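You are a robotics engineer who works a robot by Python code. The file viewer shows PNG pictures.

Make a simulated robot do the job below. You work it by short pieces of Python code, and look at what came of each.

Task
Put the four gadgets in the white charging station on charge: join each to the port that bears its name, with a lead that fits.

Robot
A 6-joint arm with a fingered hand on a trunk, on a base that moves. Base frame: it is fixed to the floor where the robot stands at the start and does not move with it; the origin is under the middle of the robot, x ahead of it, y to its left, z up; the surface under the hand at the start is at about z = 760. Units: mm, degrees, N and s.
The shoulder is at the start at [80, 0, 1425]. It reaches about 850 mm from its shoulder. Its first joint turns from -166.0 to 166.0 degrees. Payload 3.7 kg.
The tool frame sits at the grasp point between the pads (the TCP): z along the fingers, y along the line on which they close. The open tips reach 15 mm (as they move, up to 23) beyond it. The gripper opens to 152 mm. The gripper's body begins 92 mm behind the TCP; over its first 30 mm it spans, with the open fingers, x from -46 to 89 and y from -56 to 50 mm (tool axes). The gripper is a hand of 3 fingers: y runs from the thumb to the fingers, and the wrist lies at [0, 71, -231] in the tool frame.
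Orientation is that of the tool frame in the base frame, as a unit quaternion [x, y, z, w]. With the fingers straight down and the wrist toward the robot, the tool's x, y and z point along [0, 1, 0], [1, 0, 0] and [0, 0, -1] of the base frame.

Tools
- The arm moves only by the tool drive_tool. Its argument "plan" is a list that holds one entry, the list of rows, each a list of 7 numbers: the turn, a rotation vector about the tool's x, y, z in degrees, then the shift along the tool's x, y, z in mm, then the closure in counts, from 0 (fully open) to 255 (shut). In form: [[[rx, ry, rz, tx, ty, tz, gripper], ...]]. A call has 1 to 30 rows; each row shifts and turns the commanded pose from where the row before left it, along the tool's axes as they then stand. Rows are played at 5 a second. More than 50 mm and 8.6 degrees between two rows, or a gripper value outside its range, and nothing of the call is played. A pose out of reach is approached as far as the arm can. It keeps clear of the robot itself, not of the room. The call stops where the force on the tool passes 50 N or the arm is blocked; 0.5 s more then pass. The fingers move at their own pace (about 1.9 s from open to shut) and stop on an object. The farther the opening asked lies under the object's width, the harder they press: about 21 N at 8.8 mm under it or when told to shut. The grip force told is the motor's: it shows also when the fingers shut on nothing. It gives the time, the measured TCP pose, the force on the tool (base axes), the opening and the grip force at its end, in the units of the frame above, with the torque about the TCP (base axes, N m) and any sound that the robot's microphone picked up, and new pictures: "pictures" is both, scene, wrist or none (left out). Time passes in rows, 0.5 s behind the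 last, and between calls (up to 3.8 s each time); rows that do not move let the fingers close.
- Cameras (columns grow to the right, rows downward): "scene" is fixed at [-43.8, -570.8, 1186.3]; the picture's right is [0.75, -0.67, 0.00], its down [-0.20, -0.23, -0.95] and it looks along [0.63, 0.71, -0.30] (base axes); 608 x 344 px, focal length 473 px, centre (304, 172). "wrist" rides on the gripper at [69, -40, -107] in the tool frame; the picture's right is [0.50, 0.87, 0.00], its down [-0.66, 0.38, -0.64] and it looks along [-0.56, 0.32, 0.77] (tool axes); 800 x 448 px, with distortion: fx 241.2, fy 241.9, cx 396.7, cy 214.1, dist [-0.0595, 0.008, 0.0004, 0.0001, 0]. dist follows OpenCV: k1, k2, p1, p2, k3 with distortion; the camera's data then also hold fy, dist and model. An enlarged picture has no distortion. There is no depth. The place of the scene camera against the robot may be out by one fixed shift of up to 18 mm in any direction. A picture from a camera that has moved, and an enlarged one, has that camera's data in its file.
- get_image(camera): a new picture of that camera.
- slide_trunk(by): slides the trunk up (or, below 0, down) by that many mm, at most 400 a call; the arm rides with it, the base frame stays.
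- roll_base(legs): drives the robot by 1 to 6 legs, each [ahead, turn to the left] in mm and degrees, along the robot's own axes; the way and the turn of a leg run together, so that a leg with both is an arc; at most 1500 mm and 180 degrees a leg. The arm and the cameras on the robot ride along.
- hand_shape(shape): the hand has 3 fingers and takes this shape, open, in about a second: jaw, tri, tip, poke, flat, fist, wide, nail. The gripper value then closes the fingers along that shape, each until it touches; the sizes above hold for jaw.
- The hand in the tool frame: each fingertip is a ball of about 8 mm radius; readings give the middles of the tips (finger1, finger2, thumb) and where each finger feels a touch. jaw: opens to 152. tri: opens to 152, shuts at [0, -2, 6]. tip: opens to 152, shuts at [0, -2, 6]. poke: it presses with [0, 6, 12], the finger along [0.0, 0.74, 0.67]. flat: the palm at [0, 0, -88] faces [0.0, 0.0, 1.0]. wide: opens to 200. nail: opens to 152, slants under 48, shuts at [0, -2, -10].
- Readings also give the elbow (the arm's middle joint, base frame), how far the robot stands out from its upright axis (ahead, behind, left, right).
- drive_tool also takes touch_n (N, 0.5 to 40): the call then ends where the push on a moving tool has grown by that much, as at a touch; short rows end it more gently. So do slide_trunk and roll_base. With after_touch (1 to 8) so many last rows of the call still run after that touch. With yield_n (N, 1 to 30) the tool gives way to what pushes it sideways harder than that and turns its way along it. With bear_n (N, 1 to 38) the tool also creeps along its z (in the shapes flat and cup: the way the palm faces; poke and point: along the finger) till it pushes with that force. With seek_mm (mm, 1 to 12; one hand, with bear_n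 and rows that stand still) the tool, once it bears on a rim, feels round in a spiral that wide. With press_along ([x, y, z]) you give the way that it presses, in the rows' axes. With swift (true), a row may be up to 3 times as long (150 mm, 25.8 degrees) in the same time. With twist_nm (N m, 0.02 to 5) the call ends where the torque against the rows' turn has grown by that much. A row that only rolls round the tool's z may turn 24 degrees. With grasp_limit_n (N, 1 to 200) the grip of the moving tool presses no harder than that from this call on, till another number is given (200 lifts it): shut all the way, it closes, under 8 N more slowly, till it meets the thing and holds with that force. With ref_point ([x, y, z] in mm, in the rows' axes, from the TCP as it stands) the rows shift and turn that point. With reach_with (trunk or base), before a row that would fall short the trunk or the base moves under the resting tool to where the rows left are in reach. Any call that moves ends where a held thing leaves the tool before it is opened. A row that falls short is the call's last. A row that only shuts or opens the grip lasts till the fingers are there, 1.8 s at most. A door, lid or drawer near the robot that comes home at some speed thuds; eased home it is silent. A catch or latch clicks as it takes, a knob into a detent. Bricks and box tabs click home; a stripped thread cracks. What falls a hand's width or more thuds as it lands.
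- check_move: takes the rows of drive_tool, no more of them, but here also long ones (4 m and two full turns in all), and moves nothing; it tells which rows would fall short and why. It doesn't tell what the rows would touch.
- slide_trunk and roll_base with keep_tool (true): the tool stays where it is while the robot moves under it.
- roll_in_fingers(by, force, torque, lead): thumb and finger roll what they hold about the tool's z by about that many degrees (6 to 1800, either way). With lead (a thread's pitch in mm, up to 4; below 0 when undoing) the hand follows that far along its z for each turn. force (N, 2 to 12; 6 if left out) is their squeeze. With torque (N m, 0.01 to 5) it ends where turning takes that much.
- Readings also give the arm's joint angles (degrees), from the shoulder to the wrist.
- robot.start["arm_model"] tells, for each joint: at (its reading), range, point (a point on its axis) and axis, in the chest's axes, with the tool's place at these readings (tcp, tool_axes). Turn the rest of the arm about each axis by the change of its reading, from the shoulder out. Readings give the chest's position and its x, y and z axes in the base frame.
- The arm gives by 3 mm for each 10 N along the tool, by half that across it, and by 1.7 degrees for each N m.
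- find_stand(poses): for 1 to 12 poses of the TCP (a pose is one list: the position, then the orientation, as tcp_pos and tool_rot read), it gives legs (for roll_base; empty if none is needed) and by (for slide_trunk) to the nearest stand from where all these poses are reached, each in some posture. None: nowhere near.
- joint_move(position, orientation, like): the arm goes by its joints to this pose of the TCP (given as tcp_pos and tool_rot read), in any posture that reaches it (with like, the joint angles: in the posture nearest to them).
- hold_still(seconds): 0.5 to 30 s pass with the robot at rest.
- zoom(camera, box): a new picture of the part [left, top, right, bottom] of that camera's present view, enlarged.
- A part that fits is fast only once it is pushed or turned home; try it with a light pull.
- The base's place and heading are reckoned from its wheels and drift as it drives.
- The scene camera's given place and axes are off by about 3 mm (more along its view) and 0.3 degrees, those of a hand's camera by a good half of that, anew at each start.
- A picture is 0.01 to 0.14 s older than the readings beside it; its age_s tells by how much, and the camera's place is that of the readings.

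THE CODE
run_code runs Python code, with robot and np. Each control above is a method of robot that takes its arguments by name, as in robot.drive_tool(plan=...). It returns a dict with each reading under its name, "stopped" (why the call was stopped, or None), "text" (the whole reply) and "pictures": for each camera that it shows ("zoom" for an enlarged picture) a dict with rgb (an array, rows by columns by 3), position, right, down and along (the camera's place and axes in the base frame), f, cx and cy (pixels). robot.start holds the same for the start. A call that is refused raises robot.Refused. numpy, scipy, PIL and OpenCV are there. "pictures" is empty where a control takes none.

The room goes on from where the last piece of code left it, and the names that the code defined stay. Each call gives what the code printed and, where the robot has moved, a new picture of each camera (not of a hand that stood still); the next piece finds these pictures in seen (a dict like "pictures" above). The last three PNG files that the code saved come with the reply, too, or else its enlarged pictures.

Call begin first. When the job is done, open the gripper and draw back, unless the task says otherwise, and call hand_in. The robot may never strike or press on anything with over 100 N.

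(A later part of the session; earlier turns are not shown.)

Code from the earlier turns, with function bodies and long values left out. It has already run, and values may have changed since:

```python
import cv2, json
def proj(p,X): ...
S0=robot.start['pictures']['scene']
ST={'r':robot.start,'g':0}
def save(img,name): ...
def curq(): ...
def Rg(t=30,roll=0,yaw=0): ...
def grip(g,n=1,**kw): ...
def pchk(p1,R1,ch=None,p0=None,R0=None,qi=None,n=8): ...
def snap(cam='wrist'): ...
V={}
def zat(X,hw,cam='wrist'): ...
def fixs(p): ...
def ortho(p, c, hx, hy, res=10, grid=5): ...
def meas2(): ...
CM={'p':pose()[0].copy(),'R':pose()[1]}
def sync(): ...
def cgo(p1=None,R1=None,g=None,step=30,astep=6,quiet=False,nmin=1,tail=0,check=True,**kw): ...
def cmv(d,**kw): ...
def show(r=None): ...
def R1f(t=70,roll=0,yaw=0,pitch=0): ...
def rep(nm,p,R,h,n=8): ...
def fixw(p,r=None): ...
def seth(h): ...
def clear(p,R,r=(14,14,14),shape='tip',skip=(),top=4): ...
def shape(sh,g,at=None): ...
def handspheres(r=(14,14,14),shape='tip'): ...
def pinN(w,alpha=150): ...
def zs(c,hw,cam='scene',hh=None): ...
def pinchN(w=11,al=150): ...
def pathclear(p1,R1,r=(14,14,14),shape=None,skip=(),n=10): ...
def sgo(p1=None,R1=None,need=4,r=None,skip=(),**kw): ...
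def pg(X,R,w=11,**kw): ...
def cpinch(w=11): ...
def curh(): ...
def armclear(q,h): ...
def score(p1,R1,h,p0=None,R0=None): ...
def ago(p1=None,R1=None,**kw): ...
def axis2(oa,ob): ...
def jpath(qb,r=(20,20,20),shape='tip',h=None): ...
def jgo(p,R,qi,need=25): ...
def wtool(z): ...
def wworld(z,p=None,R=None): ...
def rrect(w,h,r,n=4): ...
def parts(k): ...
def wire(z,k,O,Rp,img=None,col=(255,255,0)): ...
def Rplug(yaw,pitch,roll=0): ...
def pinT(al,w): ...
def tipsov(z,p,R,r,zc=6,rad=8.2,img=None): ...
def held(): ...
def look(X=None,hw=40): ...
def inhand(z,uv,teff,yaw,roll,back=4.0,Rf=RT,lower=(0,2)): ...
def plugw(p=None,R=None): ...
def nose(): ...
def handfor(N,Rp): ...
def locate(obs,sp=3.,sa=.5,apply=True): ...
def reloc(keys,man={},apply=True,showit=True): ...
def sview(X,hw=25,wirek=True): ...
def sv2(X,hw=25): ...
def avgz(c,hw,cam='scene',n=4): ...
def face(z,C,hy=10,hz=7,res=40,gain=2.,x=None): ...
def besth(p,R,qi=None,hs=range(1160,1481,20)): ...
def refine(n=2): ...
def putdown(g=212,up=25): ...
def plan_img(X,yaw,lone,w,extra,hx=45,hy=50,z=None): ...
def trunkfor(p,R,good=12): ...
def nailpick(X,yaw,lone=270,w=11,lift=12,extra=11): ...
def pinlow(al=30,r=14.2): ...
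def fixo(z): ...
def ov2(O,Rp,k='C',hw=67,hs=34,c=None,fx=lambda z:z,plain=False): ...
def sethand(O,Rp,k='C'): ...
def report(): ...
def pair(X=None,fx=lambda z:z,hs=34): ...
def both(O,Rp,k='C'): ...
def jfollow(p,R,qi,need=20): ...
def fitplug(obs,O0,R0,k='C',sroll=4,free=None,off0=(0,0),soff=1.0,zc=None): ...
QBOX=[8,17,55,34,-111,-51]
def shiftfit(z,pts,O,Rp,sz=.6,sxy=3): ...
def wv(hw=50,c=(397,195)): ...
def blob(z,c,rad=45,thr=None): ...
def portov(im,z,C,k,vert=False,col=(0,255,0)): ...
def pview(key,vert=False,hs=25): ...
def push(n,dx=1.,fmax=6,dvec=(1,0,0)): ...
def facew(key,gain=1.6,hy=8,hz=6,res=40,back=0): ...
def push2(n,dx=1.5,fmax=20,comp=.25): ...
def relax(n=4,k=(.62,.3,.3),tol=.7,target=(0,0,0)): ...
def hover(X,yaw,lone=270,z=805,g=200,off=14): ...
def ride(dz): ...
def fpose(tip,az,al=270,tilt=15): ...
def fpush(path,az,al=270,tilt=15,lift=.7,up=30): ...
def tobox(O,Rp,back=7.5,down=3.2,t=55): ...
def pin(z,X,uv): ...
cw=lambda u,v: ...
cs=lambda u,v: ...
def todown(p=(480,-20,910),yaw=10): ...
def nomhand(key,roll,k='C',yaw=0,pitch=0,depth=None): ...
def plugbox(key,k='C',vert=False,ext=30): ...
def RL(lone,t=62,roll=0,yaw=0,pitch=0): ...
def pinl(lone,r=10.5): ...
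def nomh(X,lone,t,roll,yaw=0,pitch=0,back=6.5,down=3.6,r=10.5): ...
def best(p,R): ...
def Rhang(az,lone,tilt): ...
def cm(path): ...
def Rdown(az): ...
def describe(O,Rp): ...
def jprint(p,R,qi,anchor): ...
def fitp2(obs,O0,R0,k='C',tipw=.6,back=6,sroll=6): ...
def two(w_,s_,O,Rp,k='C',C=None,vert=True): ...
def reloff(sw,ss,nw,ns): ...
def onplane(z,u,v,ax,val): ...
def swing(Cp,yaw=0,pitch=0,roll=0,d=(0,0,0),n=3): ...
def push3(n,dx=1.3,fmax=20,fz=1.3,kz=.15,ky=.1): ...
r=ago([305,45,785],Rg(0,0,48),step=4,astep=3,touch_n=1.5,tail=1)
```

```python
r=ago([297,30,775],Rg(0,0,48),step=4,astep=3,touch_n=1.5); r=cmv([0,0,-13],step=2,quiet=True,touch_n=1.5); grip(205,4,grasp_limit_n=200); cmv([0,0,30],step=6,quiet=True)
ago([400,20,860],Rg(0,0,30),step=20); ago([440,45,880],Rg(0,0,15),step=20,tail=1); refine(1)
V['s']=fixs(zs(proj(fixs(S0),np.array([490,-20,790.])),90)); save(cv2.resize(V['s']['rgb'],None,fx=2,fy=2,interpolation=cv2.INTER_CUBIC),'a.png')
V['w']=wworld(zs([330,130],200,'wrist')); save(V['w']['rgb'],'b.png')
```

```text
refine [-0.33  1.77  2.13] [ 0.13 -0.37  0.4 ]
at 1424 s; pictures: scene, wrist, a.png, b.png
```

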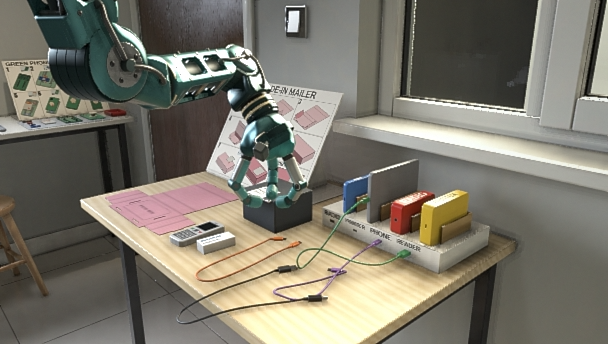

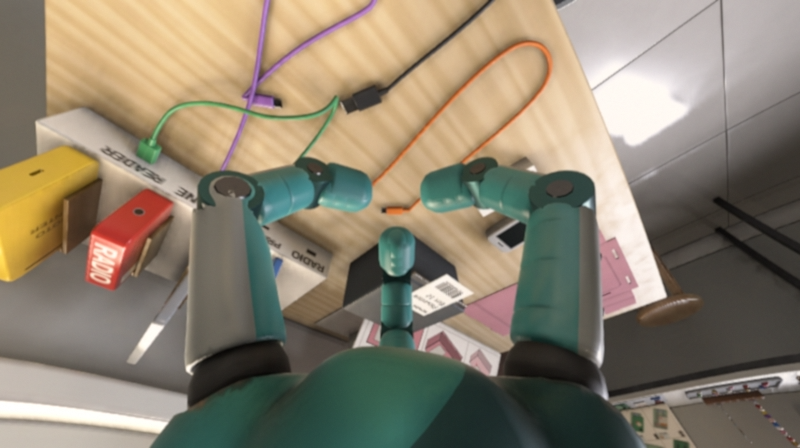

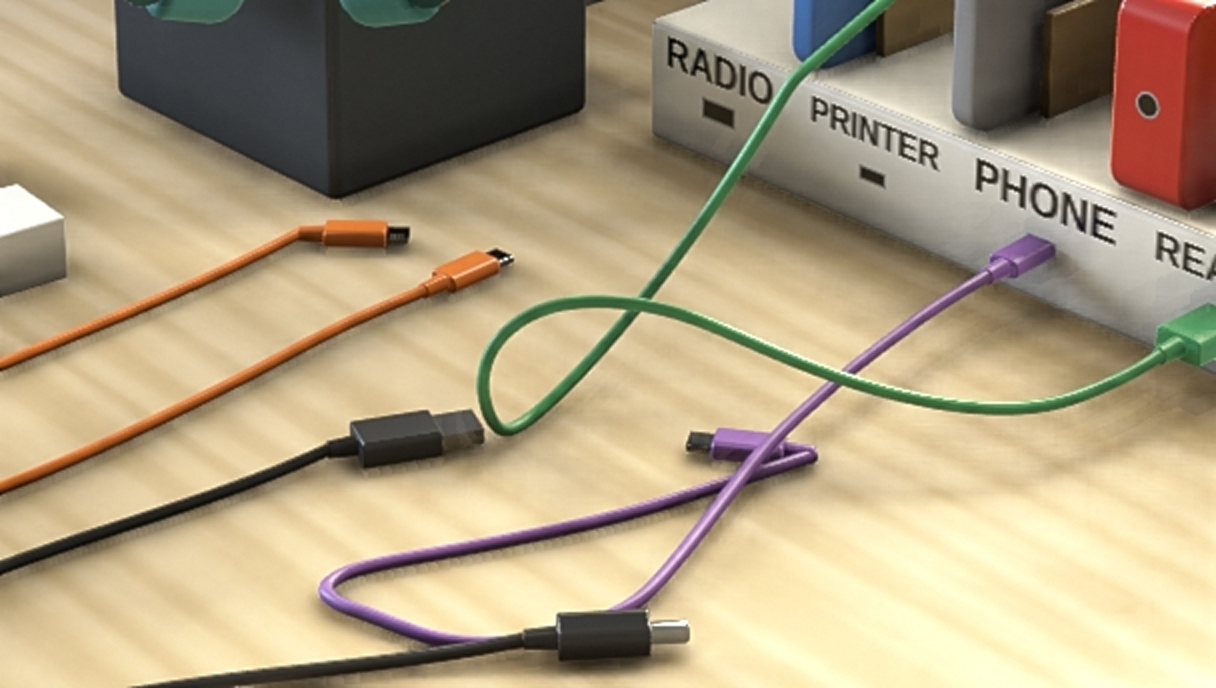

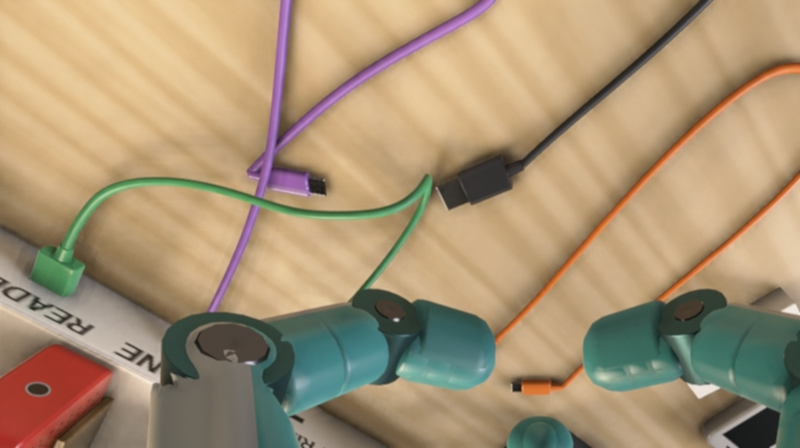

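```python
ago([485,62,850],Rg(0,0,60),step=20,need=2,g=240); ago([485,62,774],Rg(0,0,60),step=12,need=2,tail=1,touch_n=2); refine(1); print(ST['r']['tcp_pos'])
r=ago([490,0,773],step=5,touch_n=1.5,tail=1); print(r['stopped'])
i1=zs(proj(fixs(S0),np.array([520,-40,795.])),95)['rgb']
r=ago([490,-45,774],step=5,touch_n=1.5,tail=1); print(r['stopped'])
r=ago([485,30,780],step=10,touch_n=1.5,tail=1); print(r['stopped']); ago([470,55,850],Rg(0,0,30),step=15,tail=1)
i2=zs(proj(fixs(S0),np.array([520,-40,795.])),95)['rgb']
save(np.hstack([i1,i2]),'a.png')
```

```text
refine [-0.43 -1.43 -2.57] [ 0.01  0.36 -0.17]
[484.5, 60.1, 771.8]
None
None
None
at 1441 s; pictures: scene, wrist, a.png
```

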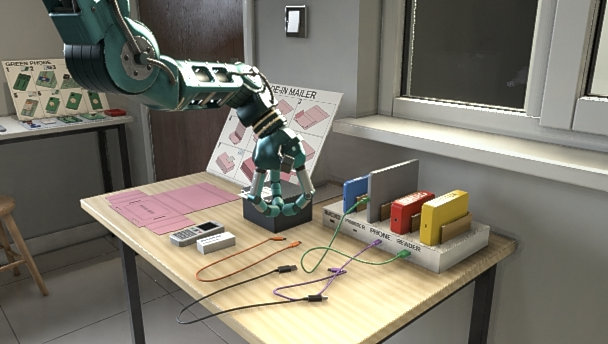

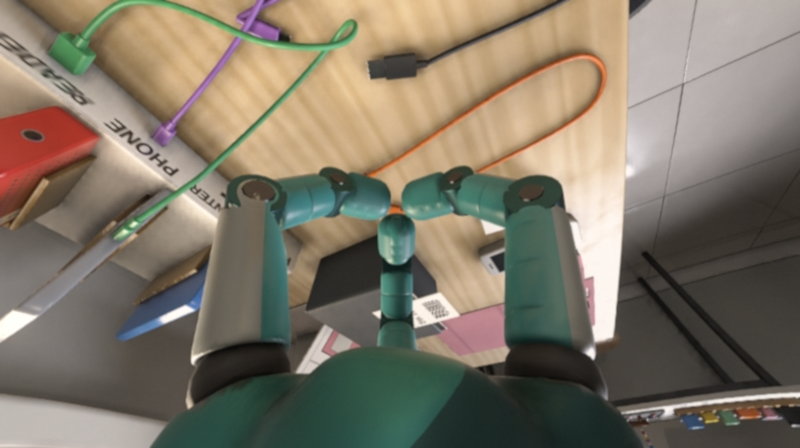

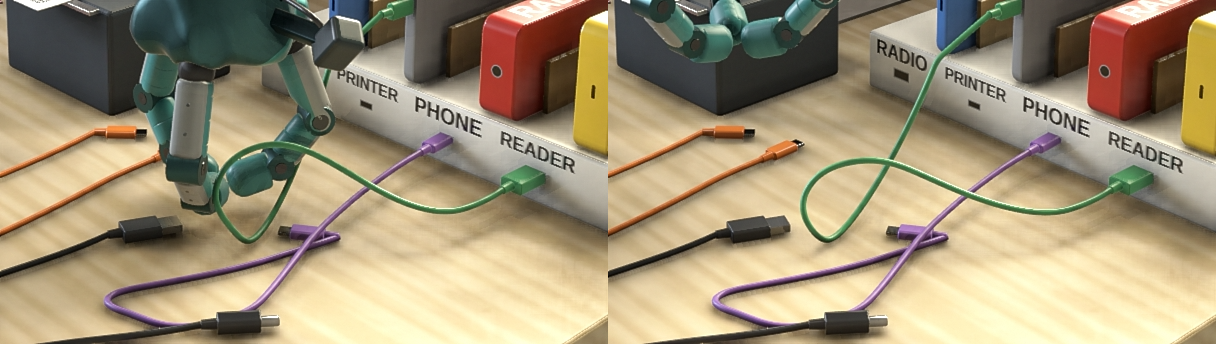

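```python
X=[522,75]
ago([510,65,830],Rg(0,0,5),g=200,step=15,need=1); hover(X,2,z=810,off=10)
z=wworld(zat([X[0],X[1],763],130)); V['m']=z
save(plan_img(X,2,270,10.5,12,z=z),'a.png')
```

```text
trunk -> 1424
refine [ 1.01 -0.07  0.4 ] [ 0.   -0.11  0.18]
at 1446 s; pictures: scene, wrist, a.png
```

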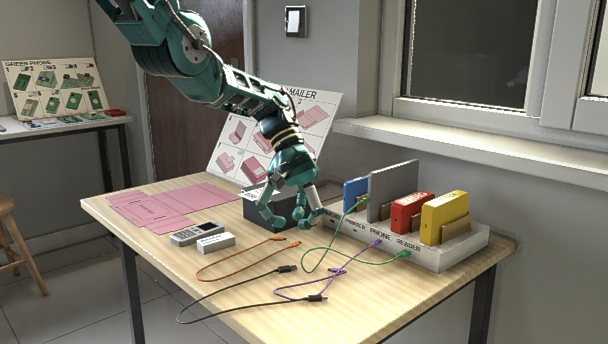

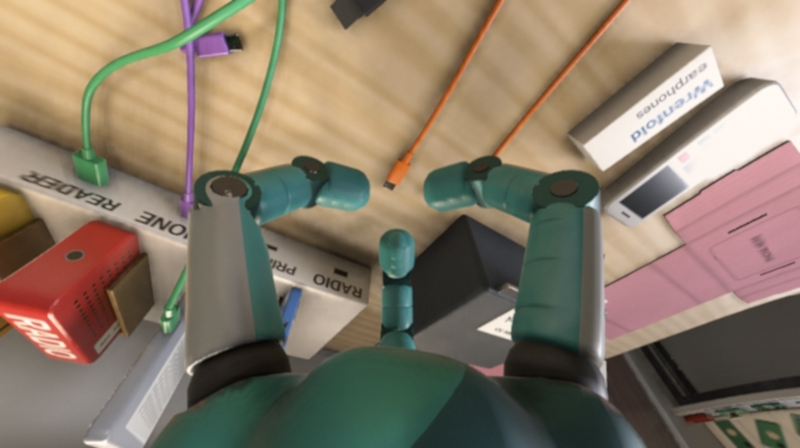

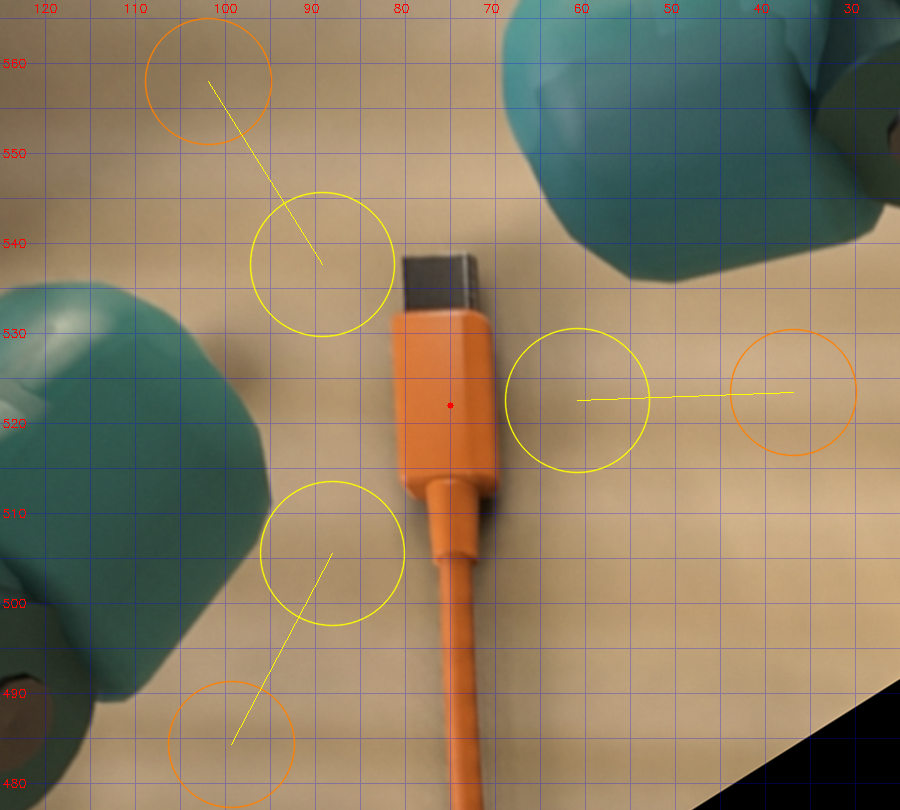

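```python
ok=nailpick([522.3,75.7],2,270,8.5,extra=15); print(ok)
```

```text
trunk -> 1360
z [522.7, 78.4, 757.8] F [-1.0, -0.3, 2.2] w 23.4 gf 0.0 tips [[17.3, 10.3, -9.9], [-16.8, 9.8, -9.5], [-0.3, -20.0, -10.2]] touch [None, [-16.5, 9.7, -1.9], None] stopped in row 20: the force on the tool changed by as much as was asked; the commanded pose now lies on the row's line, as far along as the tool got
z [522.3, 78.7, 757.6] F [-0.16, -0.52, 2.23] w 23.9 gf 0.1 tips [[17.3, 10.3, -9.9], [-16.8, 9.8, -9.5], [-0.3, -20.0, -10.2]] touch [None, [-16.7, 10.0, -2.1], [-0.1, -20.2, -2.7]] 
z [522.3, 81.1, 758.7] F [0.43, 0.1, 3.46] w 13.0 gf 5.1 tips [[13.8, 7.5, -10.0], [-10.8, 6.0, -8.9], [0.0, -15.5, -10.3]] touch [[13.0, 3.2, -4.3], [-8.2, 1.9, -3.5], [0.2, -10.1, -6.0]] 
z [522.0, 80.3, 770.0] F [-0.34, 0.1, -0.29] w 11.9 gf 3.7 tips [[10.9, 6.6, -11.1], [-11.8, 5.5, -11.8], [0.3, -15.0, -9.8]] touch [[9.6, -0.8, -5.8], [-9.2, -0.4, -5.3], [-0.5, -8.9, -5.8]] 
True
at 1456 s; pictures: scene, wrist, pick.png
```

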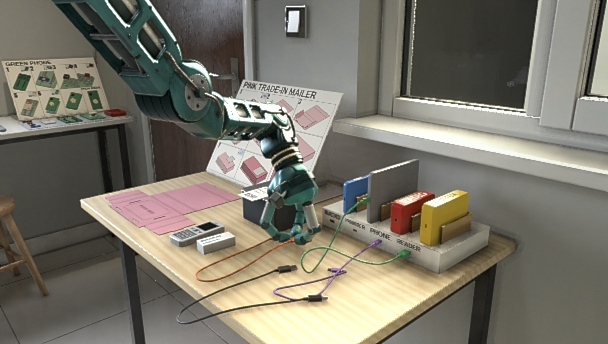

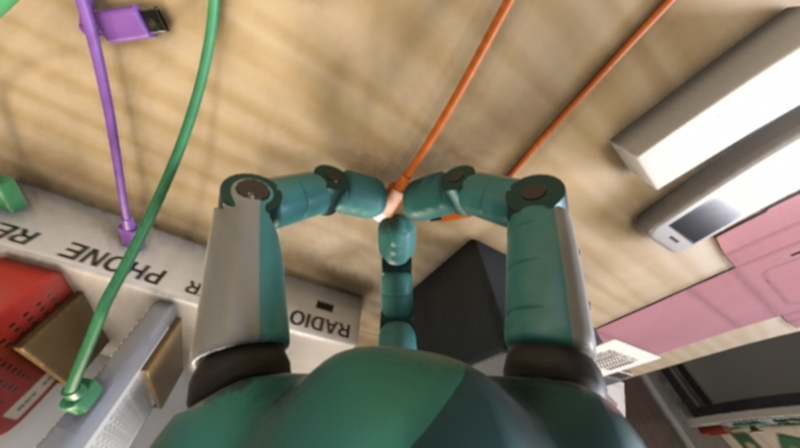

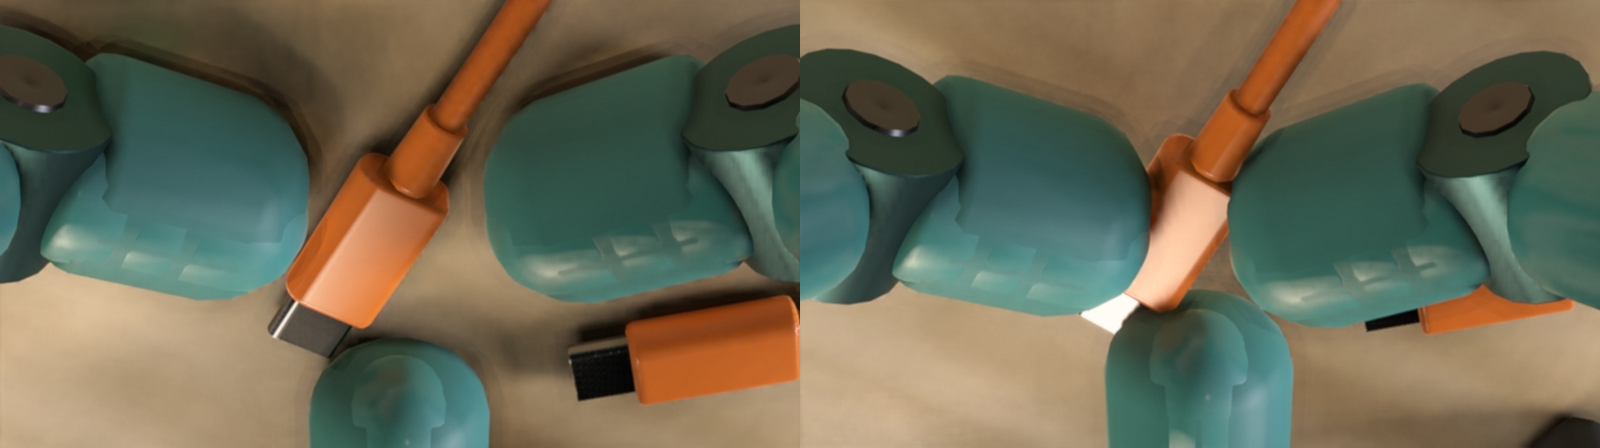

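```python
cmv([0,-5,20],step=7,quiet=True); held()
ago([490,55,840],Rg(0,0,25),step=10,astep=4); held()
ago([455,60,850],Rg(0,0,55),step=10,astep=4,tail=2); held(); i1=zs(proj(fixs(S0),np.array([420,50,790.])),120)['rgb']
ago([425,120,840],Rg(0,0,78),step=10,astep=4,tail=2); held(); i2=zs(proj(fixs(S0),np.array([420,50,790.])),120)['rgb']; show()
save(np.hstack([i1,i2]),'a.png')
```

```text
z [424.0, 119.5, 838.6] F [-0.18, 0.35, 0.23] w 11.5 gf 4.2 tips [[11.6, 6.7, -10.6], [-10.3, 5.6, -10.5], [0.3, -15.0, -9.8]] touch [[10.0, -0.6, -4.9], [-8.7, 0.6, -4.4], [1.3, -9.4, -5.3]]
at 1463 s; pictures: scene, wrist, a.png
```

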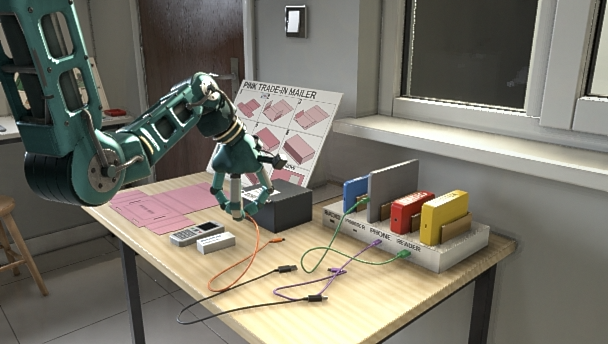

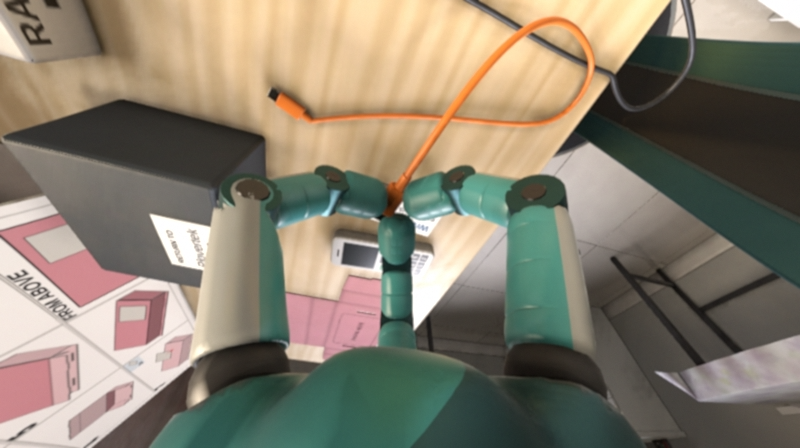

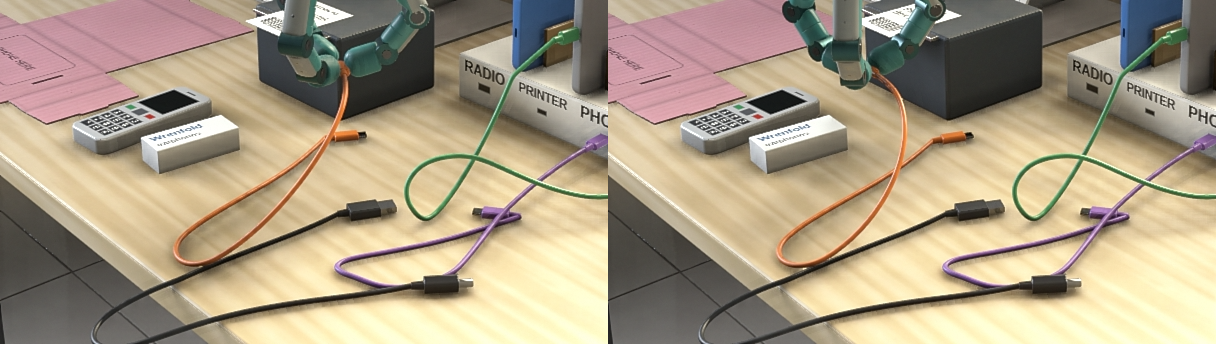

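```python
ago([403,166,800],Rg(0,0,72),step=8,astep=3); held(); ago([400.5,162.6,788],Rg(0,0,72),step=4,need=-2,tail=1); held(); refine(1)
cgo([400.5,162.6,786],quiet=True)
r=cmv([0,0,-10],step=1,touch_n=1.2,quiet=True); show()
save(pair(hs=26),'a.png')
```

```text
refine [-0.4  -1.77  0.  ] [-0.13  0.19  0.18]
z [400.4, 163.8, 779.6] F [-0.5, 0.6, 0.5] w 12.0 gf 3.5 tips [[10.7, 5.7, -10.5], [-10.5, 6.7, -11.0], [0.3, -15.0, -9.8]] touch [[9.3, 0.1, -5.9], [-9.3, -0.6, -4.8], [2.7, -9.5, -5.0]] stopped in row 9: the force on the tool changed by as much as was asked; the commanded pose now lies on the row's line, as far along as the tool got
at 1470 s; pictures: scene, wrist, a.png
```

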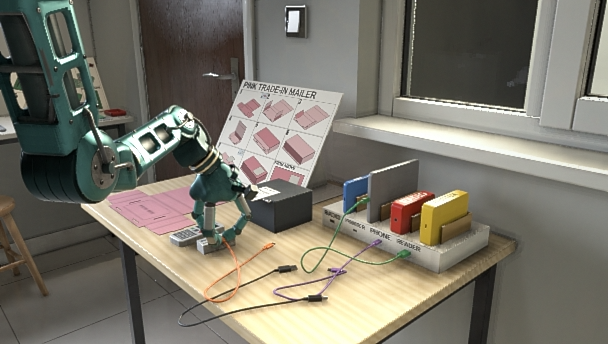

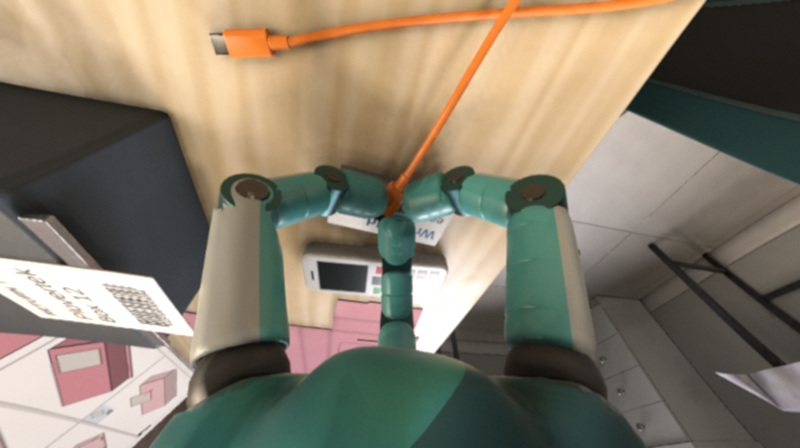

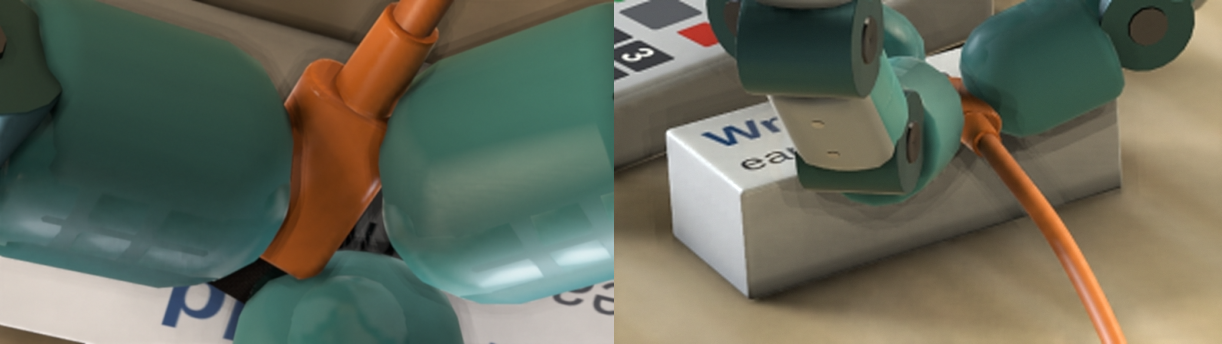

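```python
grip(228,3,grasp_limit_n=200); i1=pair(hs=26); grip(212,3); cmv([0,0,30],step=6,quiet=True,tail=1); refine(1)
V['w']=wworld(zat([402,160,784],45)); V['os']=fixs(zs(proj(fixs(S0),np.array([402,158,784.])),20))
save(i1,'c.png'); save(V['w']['rgb'],'a.png'); save(V['os']['rgb'],'b.png'); show()
```

```text
refine [ 0.47 -0.9   0.27] [-0.08  0.04  0.03]
z [401.8, 162.2, 810.4] F [-0.7, 0.1, -0.4] w 24.7 gf 0.0 tips [[18.0, 9.7, -9.8], [-17.7, 9.8, -9.5], [-0.3, -21.2, -10.5]] touch None
at 1475 s; pictures: scene, wrist, c.png, a.png, b.png
```

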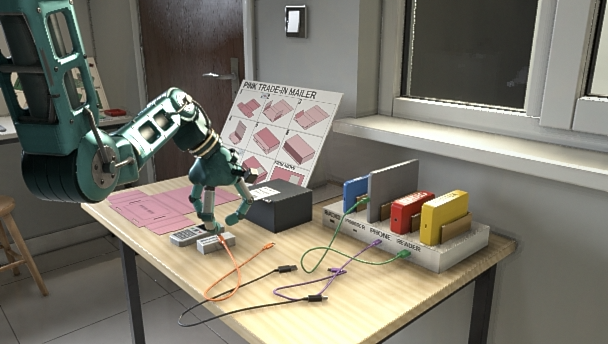

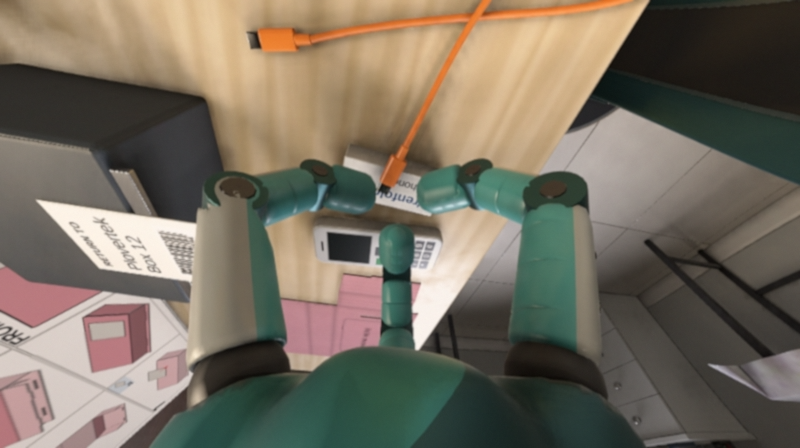

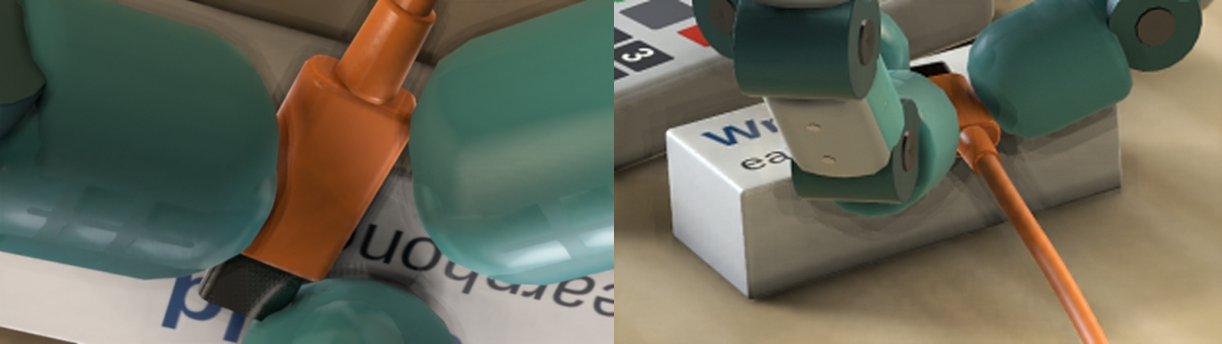

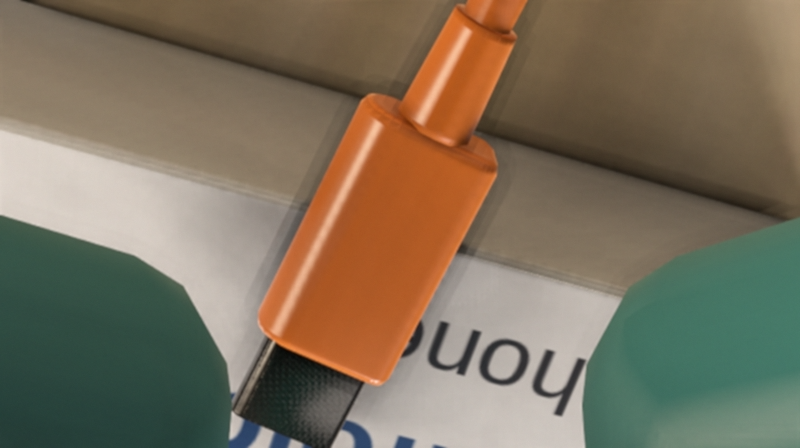

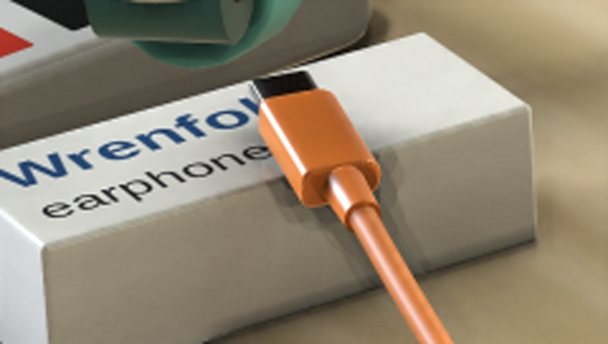

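```python
w_,s_=V['w'],V['os']
obs=[(w_,-9,(487,22)),(w_,0,(438,122)),(w_,[24.7,-3.6,1],(238,413)),(w_,[24.7,3.6,1],(331,452)),(w_,[18,4.4,2.6],(380,383)),(w_,[18,-4.4,2.6],(268,335)),
     (s_,-9,(362,215)),(s_,0,(341,183)),(s_,[24.7,3.8,1],(252,81)),(s_,[24.7,-3.8,1],(306,71)),(s_,[0,4.6,2.5],(305,177)),(s_,[0,-4.6,2.5],(375,160))]
O,Rp=fitplug(obs,np.array([402,151,782.]),Rplug(76,8),'C',free=s_,soff=6,zc=([6,0,-3],780.4))
save(np.hstack([cv2.resize(wire(w_,'C',O,Rp),(614,344),interpolation=cv2.INTER_AREA),wire(V['os2'],'C',O,Rp)]),'a.png')
e=Rp.as_euler('ZYX',degrees=True); Rp=Rplug(e[0],-e[1]); pq,Rq=tobox(O,Rp,7.5); print(pq,clear(pq,Rq,(16,16,16),'tip',top=5))
ago([402,140,880],tail=1); shape('tip',226)
ride(1460-curh()); print(curh(),CM['p'])
jfollow(pq+[0,0,105],Rq,QBOX,need=30)
```

```text
fit res mm [ 0.35 -0.65 -0.37  0.58  0.18 -0.11 -0.13 -0.35 -0.06  0.21  0.02  0.34  0.11  0.59 -0.12 -0.08 -0.14  0.16  0.16 -0.02  0.03 -0.48 -0.04 -0.17] scene off (right,up) [1.35 2.25]
O [401.7 151.6 782.4] yaw 75.7 pitch 9.0 roll 0.3
[399.46 142.88 785.21] [(-2.5, 'ear', 'th0'), (4.2, 'table', 'f21'), (4.2, 'table', 'th1'), (4.3, 'ear', 'f20'), (5.8, 'table', 'f20')]
1459.4 [402.7 138.9 982. ]
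jpath [  10.   10.   64.   38. -109.  -45.] (((70.4, 'label', 'f21'), 197, [391.0, 160.0, 892.0]), 193, 890.0)
q [   9.8    9.8   63.9   38.7 -108.3  -44.6] miss [-1.   1.  -0.2] []
at 1489 s; pictures: scene, wrist, a.png
```

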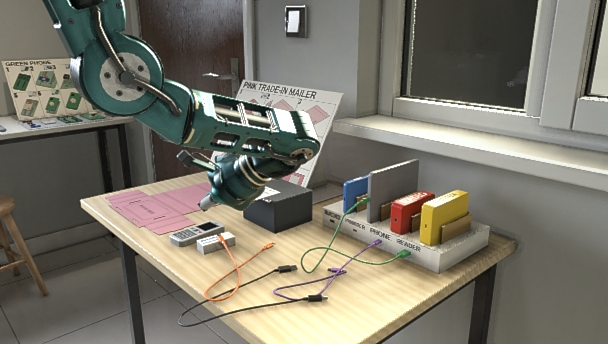

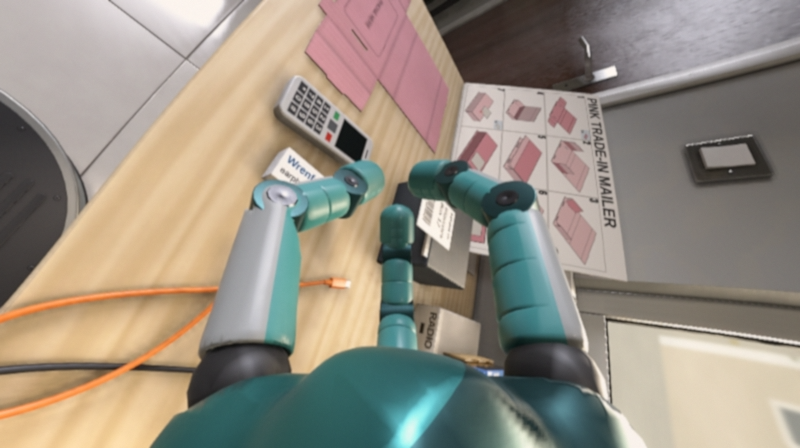

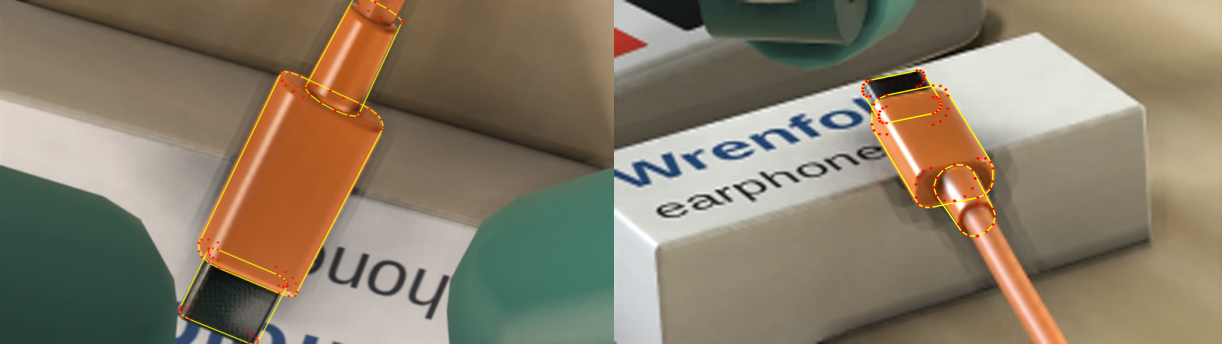

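```python
ride(-80); refine(1)
sgo(pq+[0,0,9],Rq,step=6,need=-1,tail=1,touch_n=2); refine(1); show()
ov2(O,Rp,'C',hw=55,hs=24)
```

```text
refine [-0.33 -0.57  1.13] [-0. -0. -0.]
Traceback (most recent call last):
  File "code308", line 2, in <module>
    sgo(pq+[0,0,9],Rq,step=6,need=-1,tail=1,touch_n=2); refine(1); show()
    ~~~^^^^^^^^^^^^^^^^^^^^^^^^^^^^^^^^^^^^^^^^^^^^^^^
  File "code64", line 11, in sgo
    if c[0]<need: raise Exception(f'too close {c}')
                  ^^^^^^^^^^^^^^^^^^^^^^^^^^^^^^^^^
Exception: too close (-1.9, 'ear', 'th0', np.float64(1.0))
at 1492 s; pictures: scene, wrist
```

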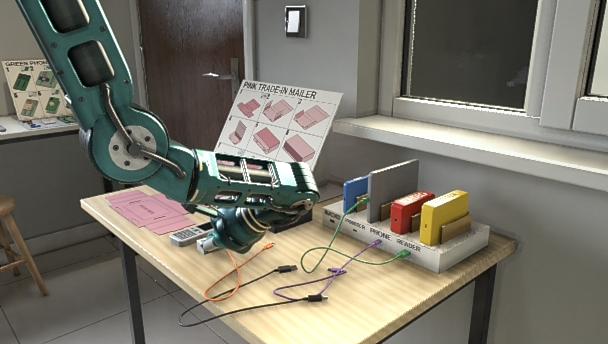

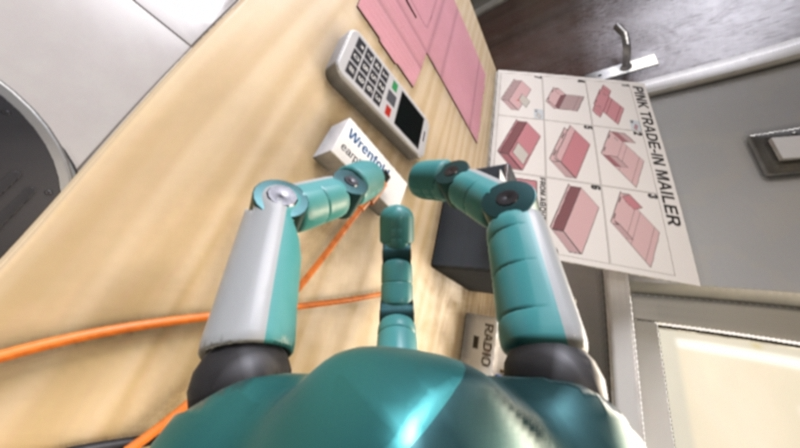

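```python
Rp2=Rplug(80,8); pq,Rq=tobox(O,Rp2,7.8); print(clear(pq,Rq,(15,15,15),'tip',top=3),pchk(pq,Rq))
grip(230,2); sgo(pq+[0,0,9],Rq,step=5,need=-1.5,tail=1,touch_n=2); refine(1); show()
ov2(O,Rp,'C',hw=55,hs=24)
```

```text
[(-1.0, 'ear', 'th0'), (3.5, 'ear', 'f20'), (4.9, 'table', 'f21')] (array([   8.99,   16.12,   49.25,   34.18, -103.47,  -52.32]), np.float64(6.74010426506058), np.float64(4.008665515996642e-13))
refine [ 0.19  0.44 -2.26] [ 0.09 -0.35 -0.19]
z [401.3, 142.8, 792.3] F [-0.1, -0.6, 0.5] w 15.1 gf 0.0 tips [[14.4, 8.5, 6.5], [-13.0, 8.0, 6.6], [-0.1, -15.8, 5.7]] touch None
at 1495 s; pictures: scene, wrist, a.png, b.png
```

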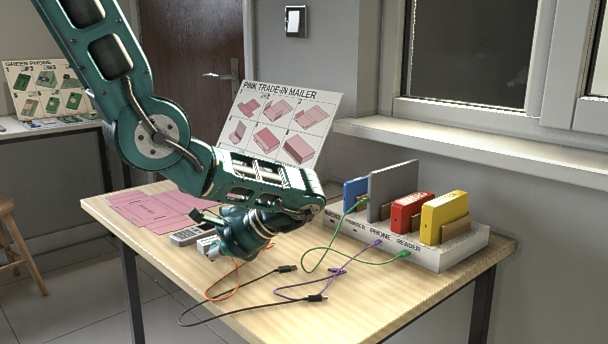

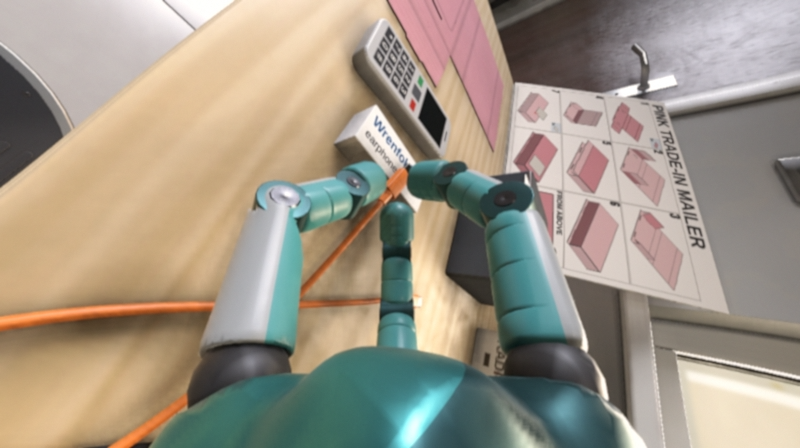

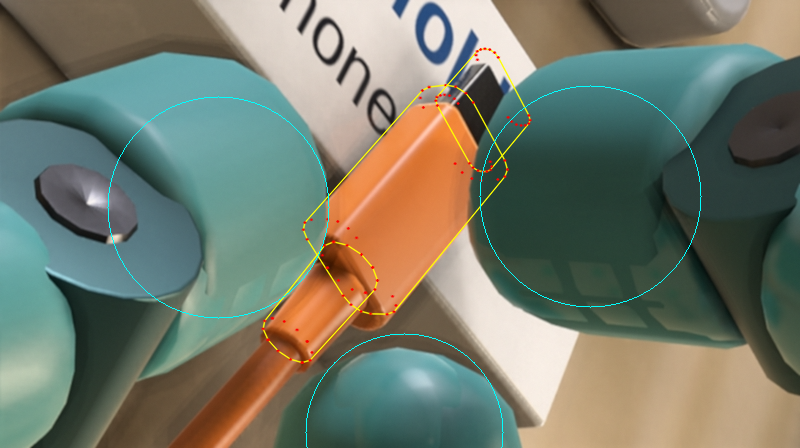

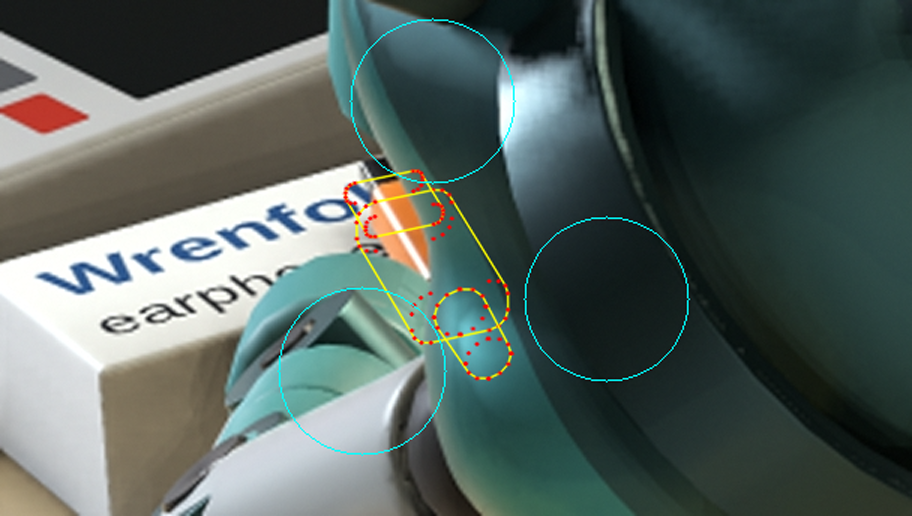

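```python
O2=shiftfit(V['w'],[(-9,(286,350)),([24.7,3.6,1],(488,65)),([0,-4.4,2.4],(386,322))],O,Rp,sz=1.0)
pq,Rq=tobox(O2,Rp2,7.8)
cgo([pq[0],pq[1],CM['p'][2]],Rq,quiet=True)
r=cgo(pq,Rq,step=1.5,touch_n=1.5,quiet=True,tail=0); grip(230,2); show(); print(CM['p']-pq); i0=wv(55)
grip(238,3,grasp_limit_n=3); show()
grip(247,4,grasp_limit_n=3); show(); i2=wv(55)
save(np.hstack([i0,i2]),'a.png')
```

```text
shift [ 0.46 -0.85 -0.53] res [-0.31  0.21  0.06 -0.03  0.29 -0.19]
z [401.1, 140.9, 785.5] F [0.29, 0.09, -0.08] w 15.1 gf 0.1 tips [[14.4, 8.5, 6.5], [-13.0, 8.0, 6.6], [-0.1, -15.8, 5.7]] touch None 
[0. 0. 0.]
z [401.0, 141.0, 785.5] F [0.08, 0.08, 0.13] w 13.3 gf 3.0 tips [[10.2, 5.9, 3.3], [-10.5, 6.0, 4.1], [0.0, -12.5, 4.8]] touch None 
z [401.0, 141.0, 785.5] F [0.24, 0.41, -0.26] w 10.9 gf 2.6 tips [[7.2, 5.0, 4.3], [-8.4, 4.9, 4.7], [-0.3, -10.9, 5.2]] touch [None, [-4.1, 0.7, 7.1], [-1.4, -2.8, 6.3]] stopped in row 1: the held thing left the tool; the commanded pose is now the measured one
at 1500 s; pictures: scene, wrist, a.png
```

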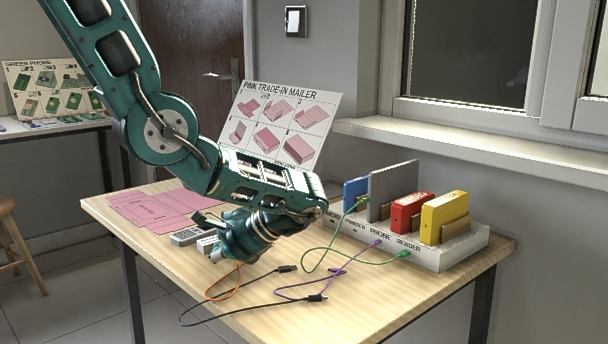

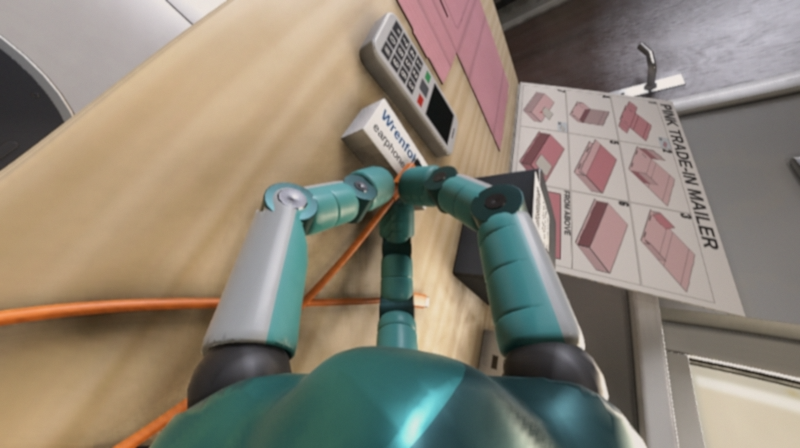

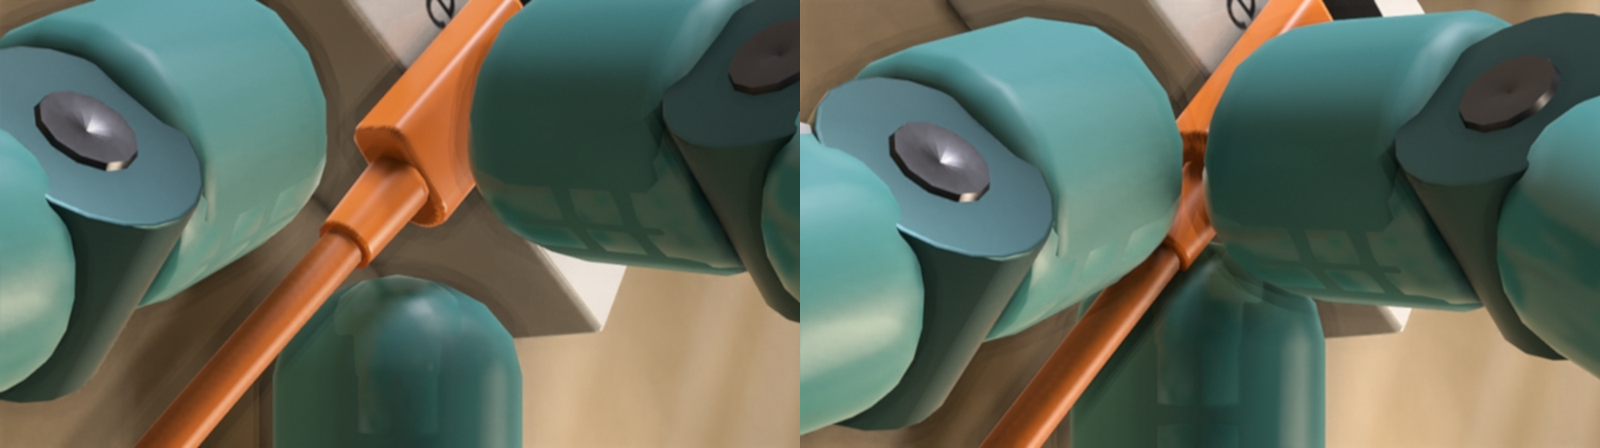

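```python
sync(); grip(249,4,grasp_limit_n=3); show(); ims=[wv(67,(397,185))]
for dz in (3,6,12):
    cmv([0,0,dz],step=2,tail=2,quiet=True); show(); ims.append(wv(67,(397,185))); held()
save(np.hstack([ims[0],ims[3]]),'a.png')
```

```text
z [401.0, 140.9, 785.5] F [-0.25, -0.25, 0.19] w 10.1 gf 3.2 tips [[7.2, 5.0, 4.3], [-8.4, 4.9, 4.7], [-0.3, -10.9, 5.2]] touch [None, [-3.8, 0.7, 6.7], [-1.0, -3.5, 6.2]] 
z [400.6, 141.1, 787.9] F [0.13, 0.26, -0.07] w 10.1 gf 3.5 tips [[7.6, 3.6, 3.6], [-8.4, 4.9, 4.7], [-0.3, -10.9, 5.2]] touch [None, [-4.4, 1.3, 6.1], [-1.2, -3.2, 6.1]] 
z [401.3, 140.6, 795.3] F [-0.14, -0.19, 0.1] w 10.1 gf 2.5 tips [[7.6, 3.6, 3.6], [-8.4, 4.9, 4.7], [-0.3, -10.9, 5.2]] touch [None, [-3.3, 0.9, 7.0], [-1.4, -3.0, 6.0]] 
z [401.6, 140.1, 807.4] F [0.19, -0.18, 0.05] w 10.1 gf 3.1 tips [[7.6, 3.6, 3.6], [-8.4, 4.9, 4.7], [-0.3, -10.9, 5.2]] touch [None, [-4.4, 1.3, 6.3], [-1.7, -3.2, 6.0]]
at 1505 s; pictures: scene, wrist, a.png
```

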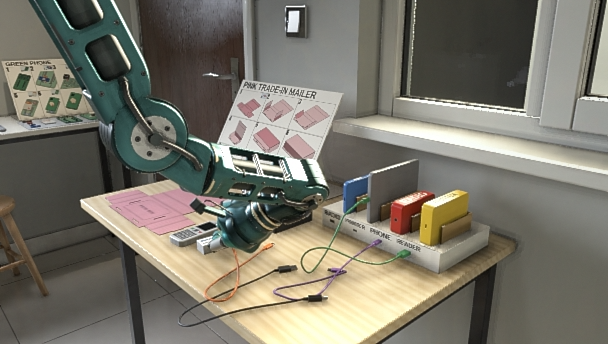

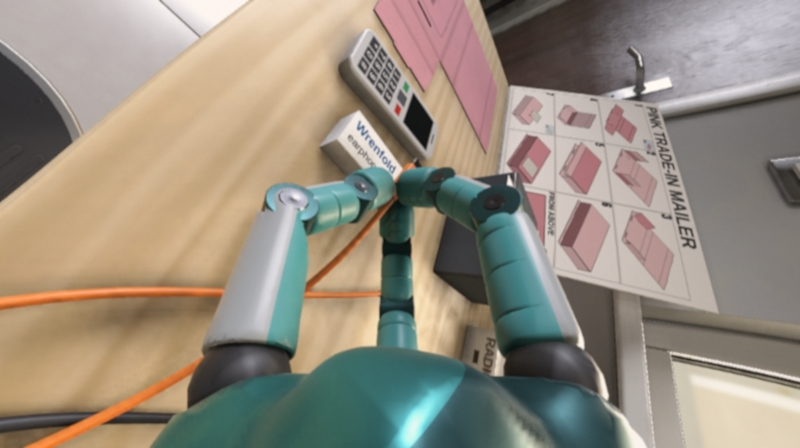

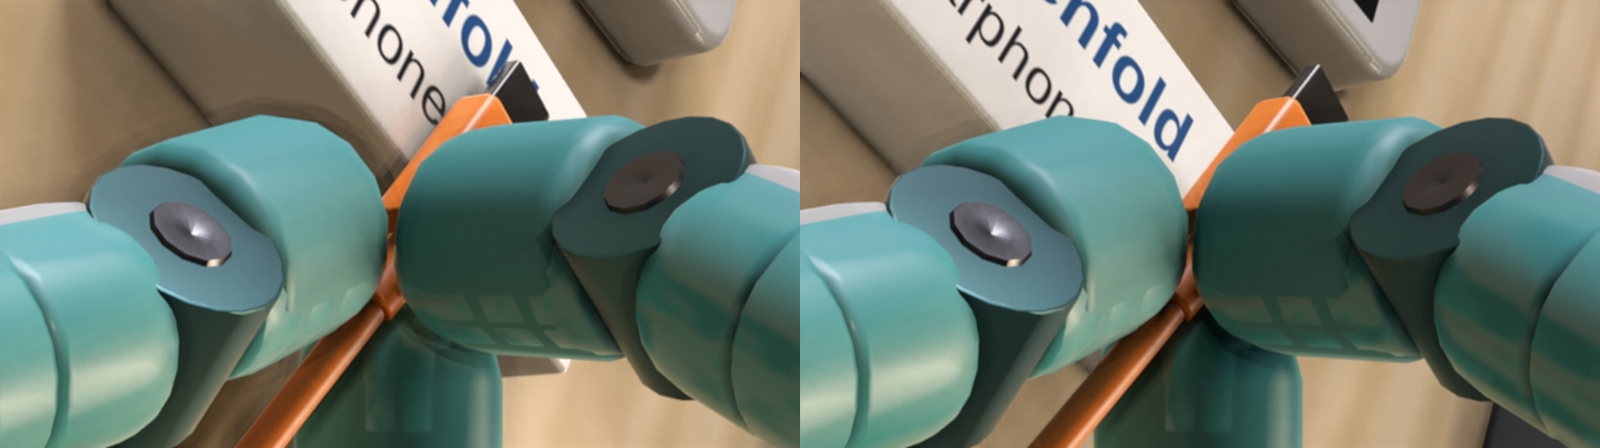

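```python
grip(255,3,grasp_limit_n=4); show()
ago([435,115,825],R1f(60,0,62),step=12,astep=4); held()
ago([500,75,830],R1f(60,0,25),step=12,astep=4); held()
ago([560,50,822],R1f(58,0,4),step=10,astep=4,tail=2); held(); show()
save(wv(67,(397,185)),'a.png'); save(cv2.resize(zs(proj(fixs(S0),np.array([470,20,790.])),120)['rgb'],None,fx=1.6,fy=1.6),'b.png')
```

```text
z [401.6, 140.2, 807.4] F [0.12, 0.01, 0.01] w 10.1 gf 3.1 tips [[7.6, 3.6, 3.6], [-8.4, 4.9, 4.7], [-0.3, -10.9, 5.2]] touch [None, [-2.6, 1.0, 6.1], [-1.1, -2.7, 6.2]] 
z [560.0, 49.8, 823.0] F [-0.02, 0.05, -0.12] w 10.1 gf 3.0 tips [[7.6, 3.6, 3.6], [-8.4, 4.9, 4.7], [-0.3, -10.9, 5.2]] touch [None, [-3.6, 1.1, 6.3], [-1.3, -2.6, 5.7]]
at 1511 s; pictures: scene, wrist, a.png, b.png
```

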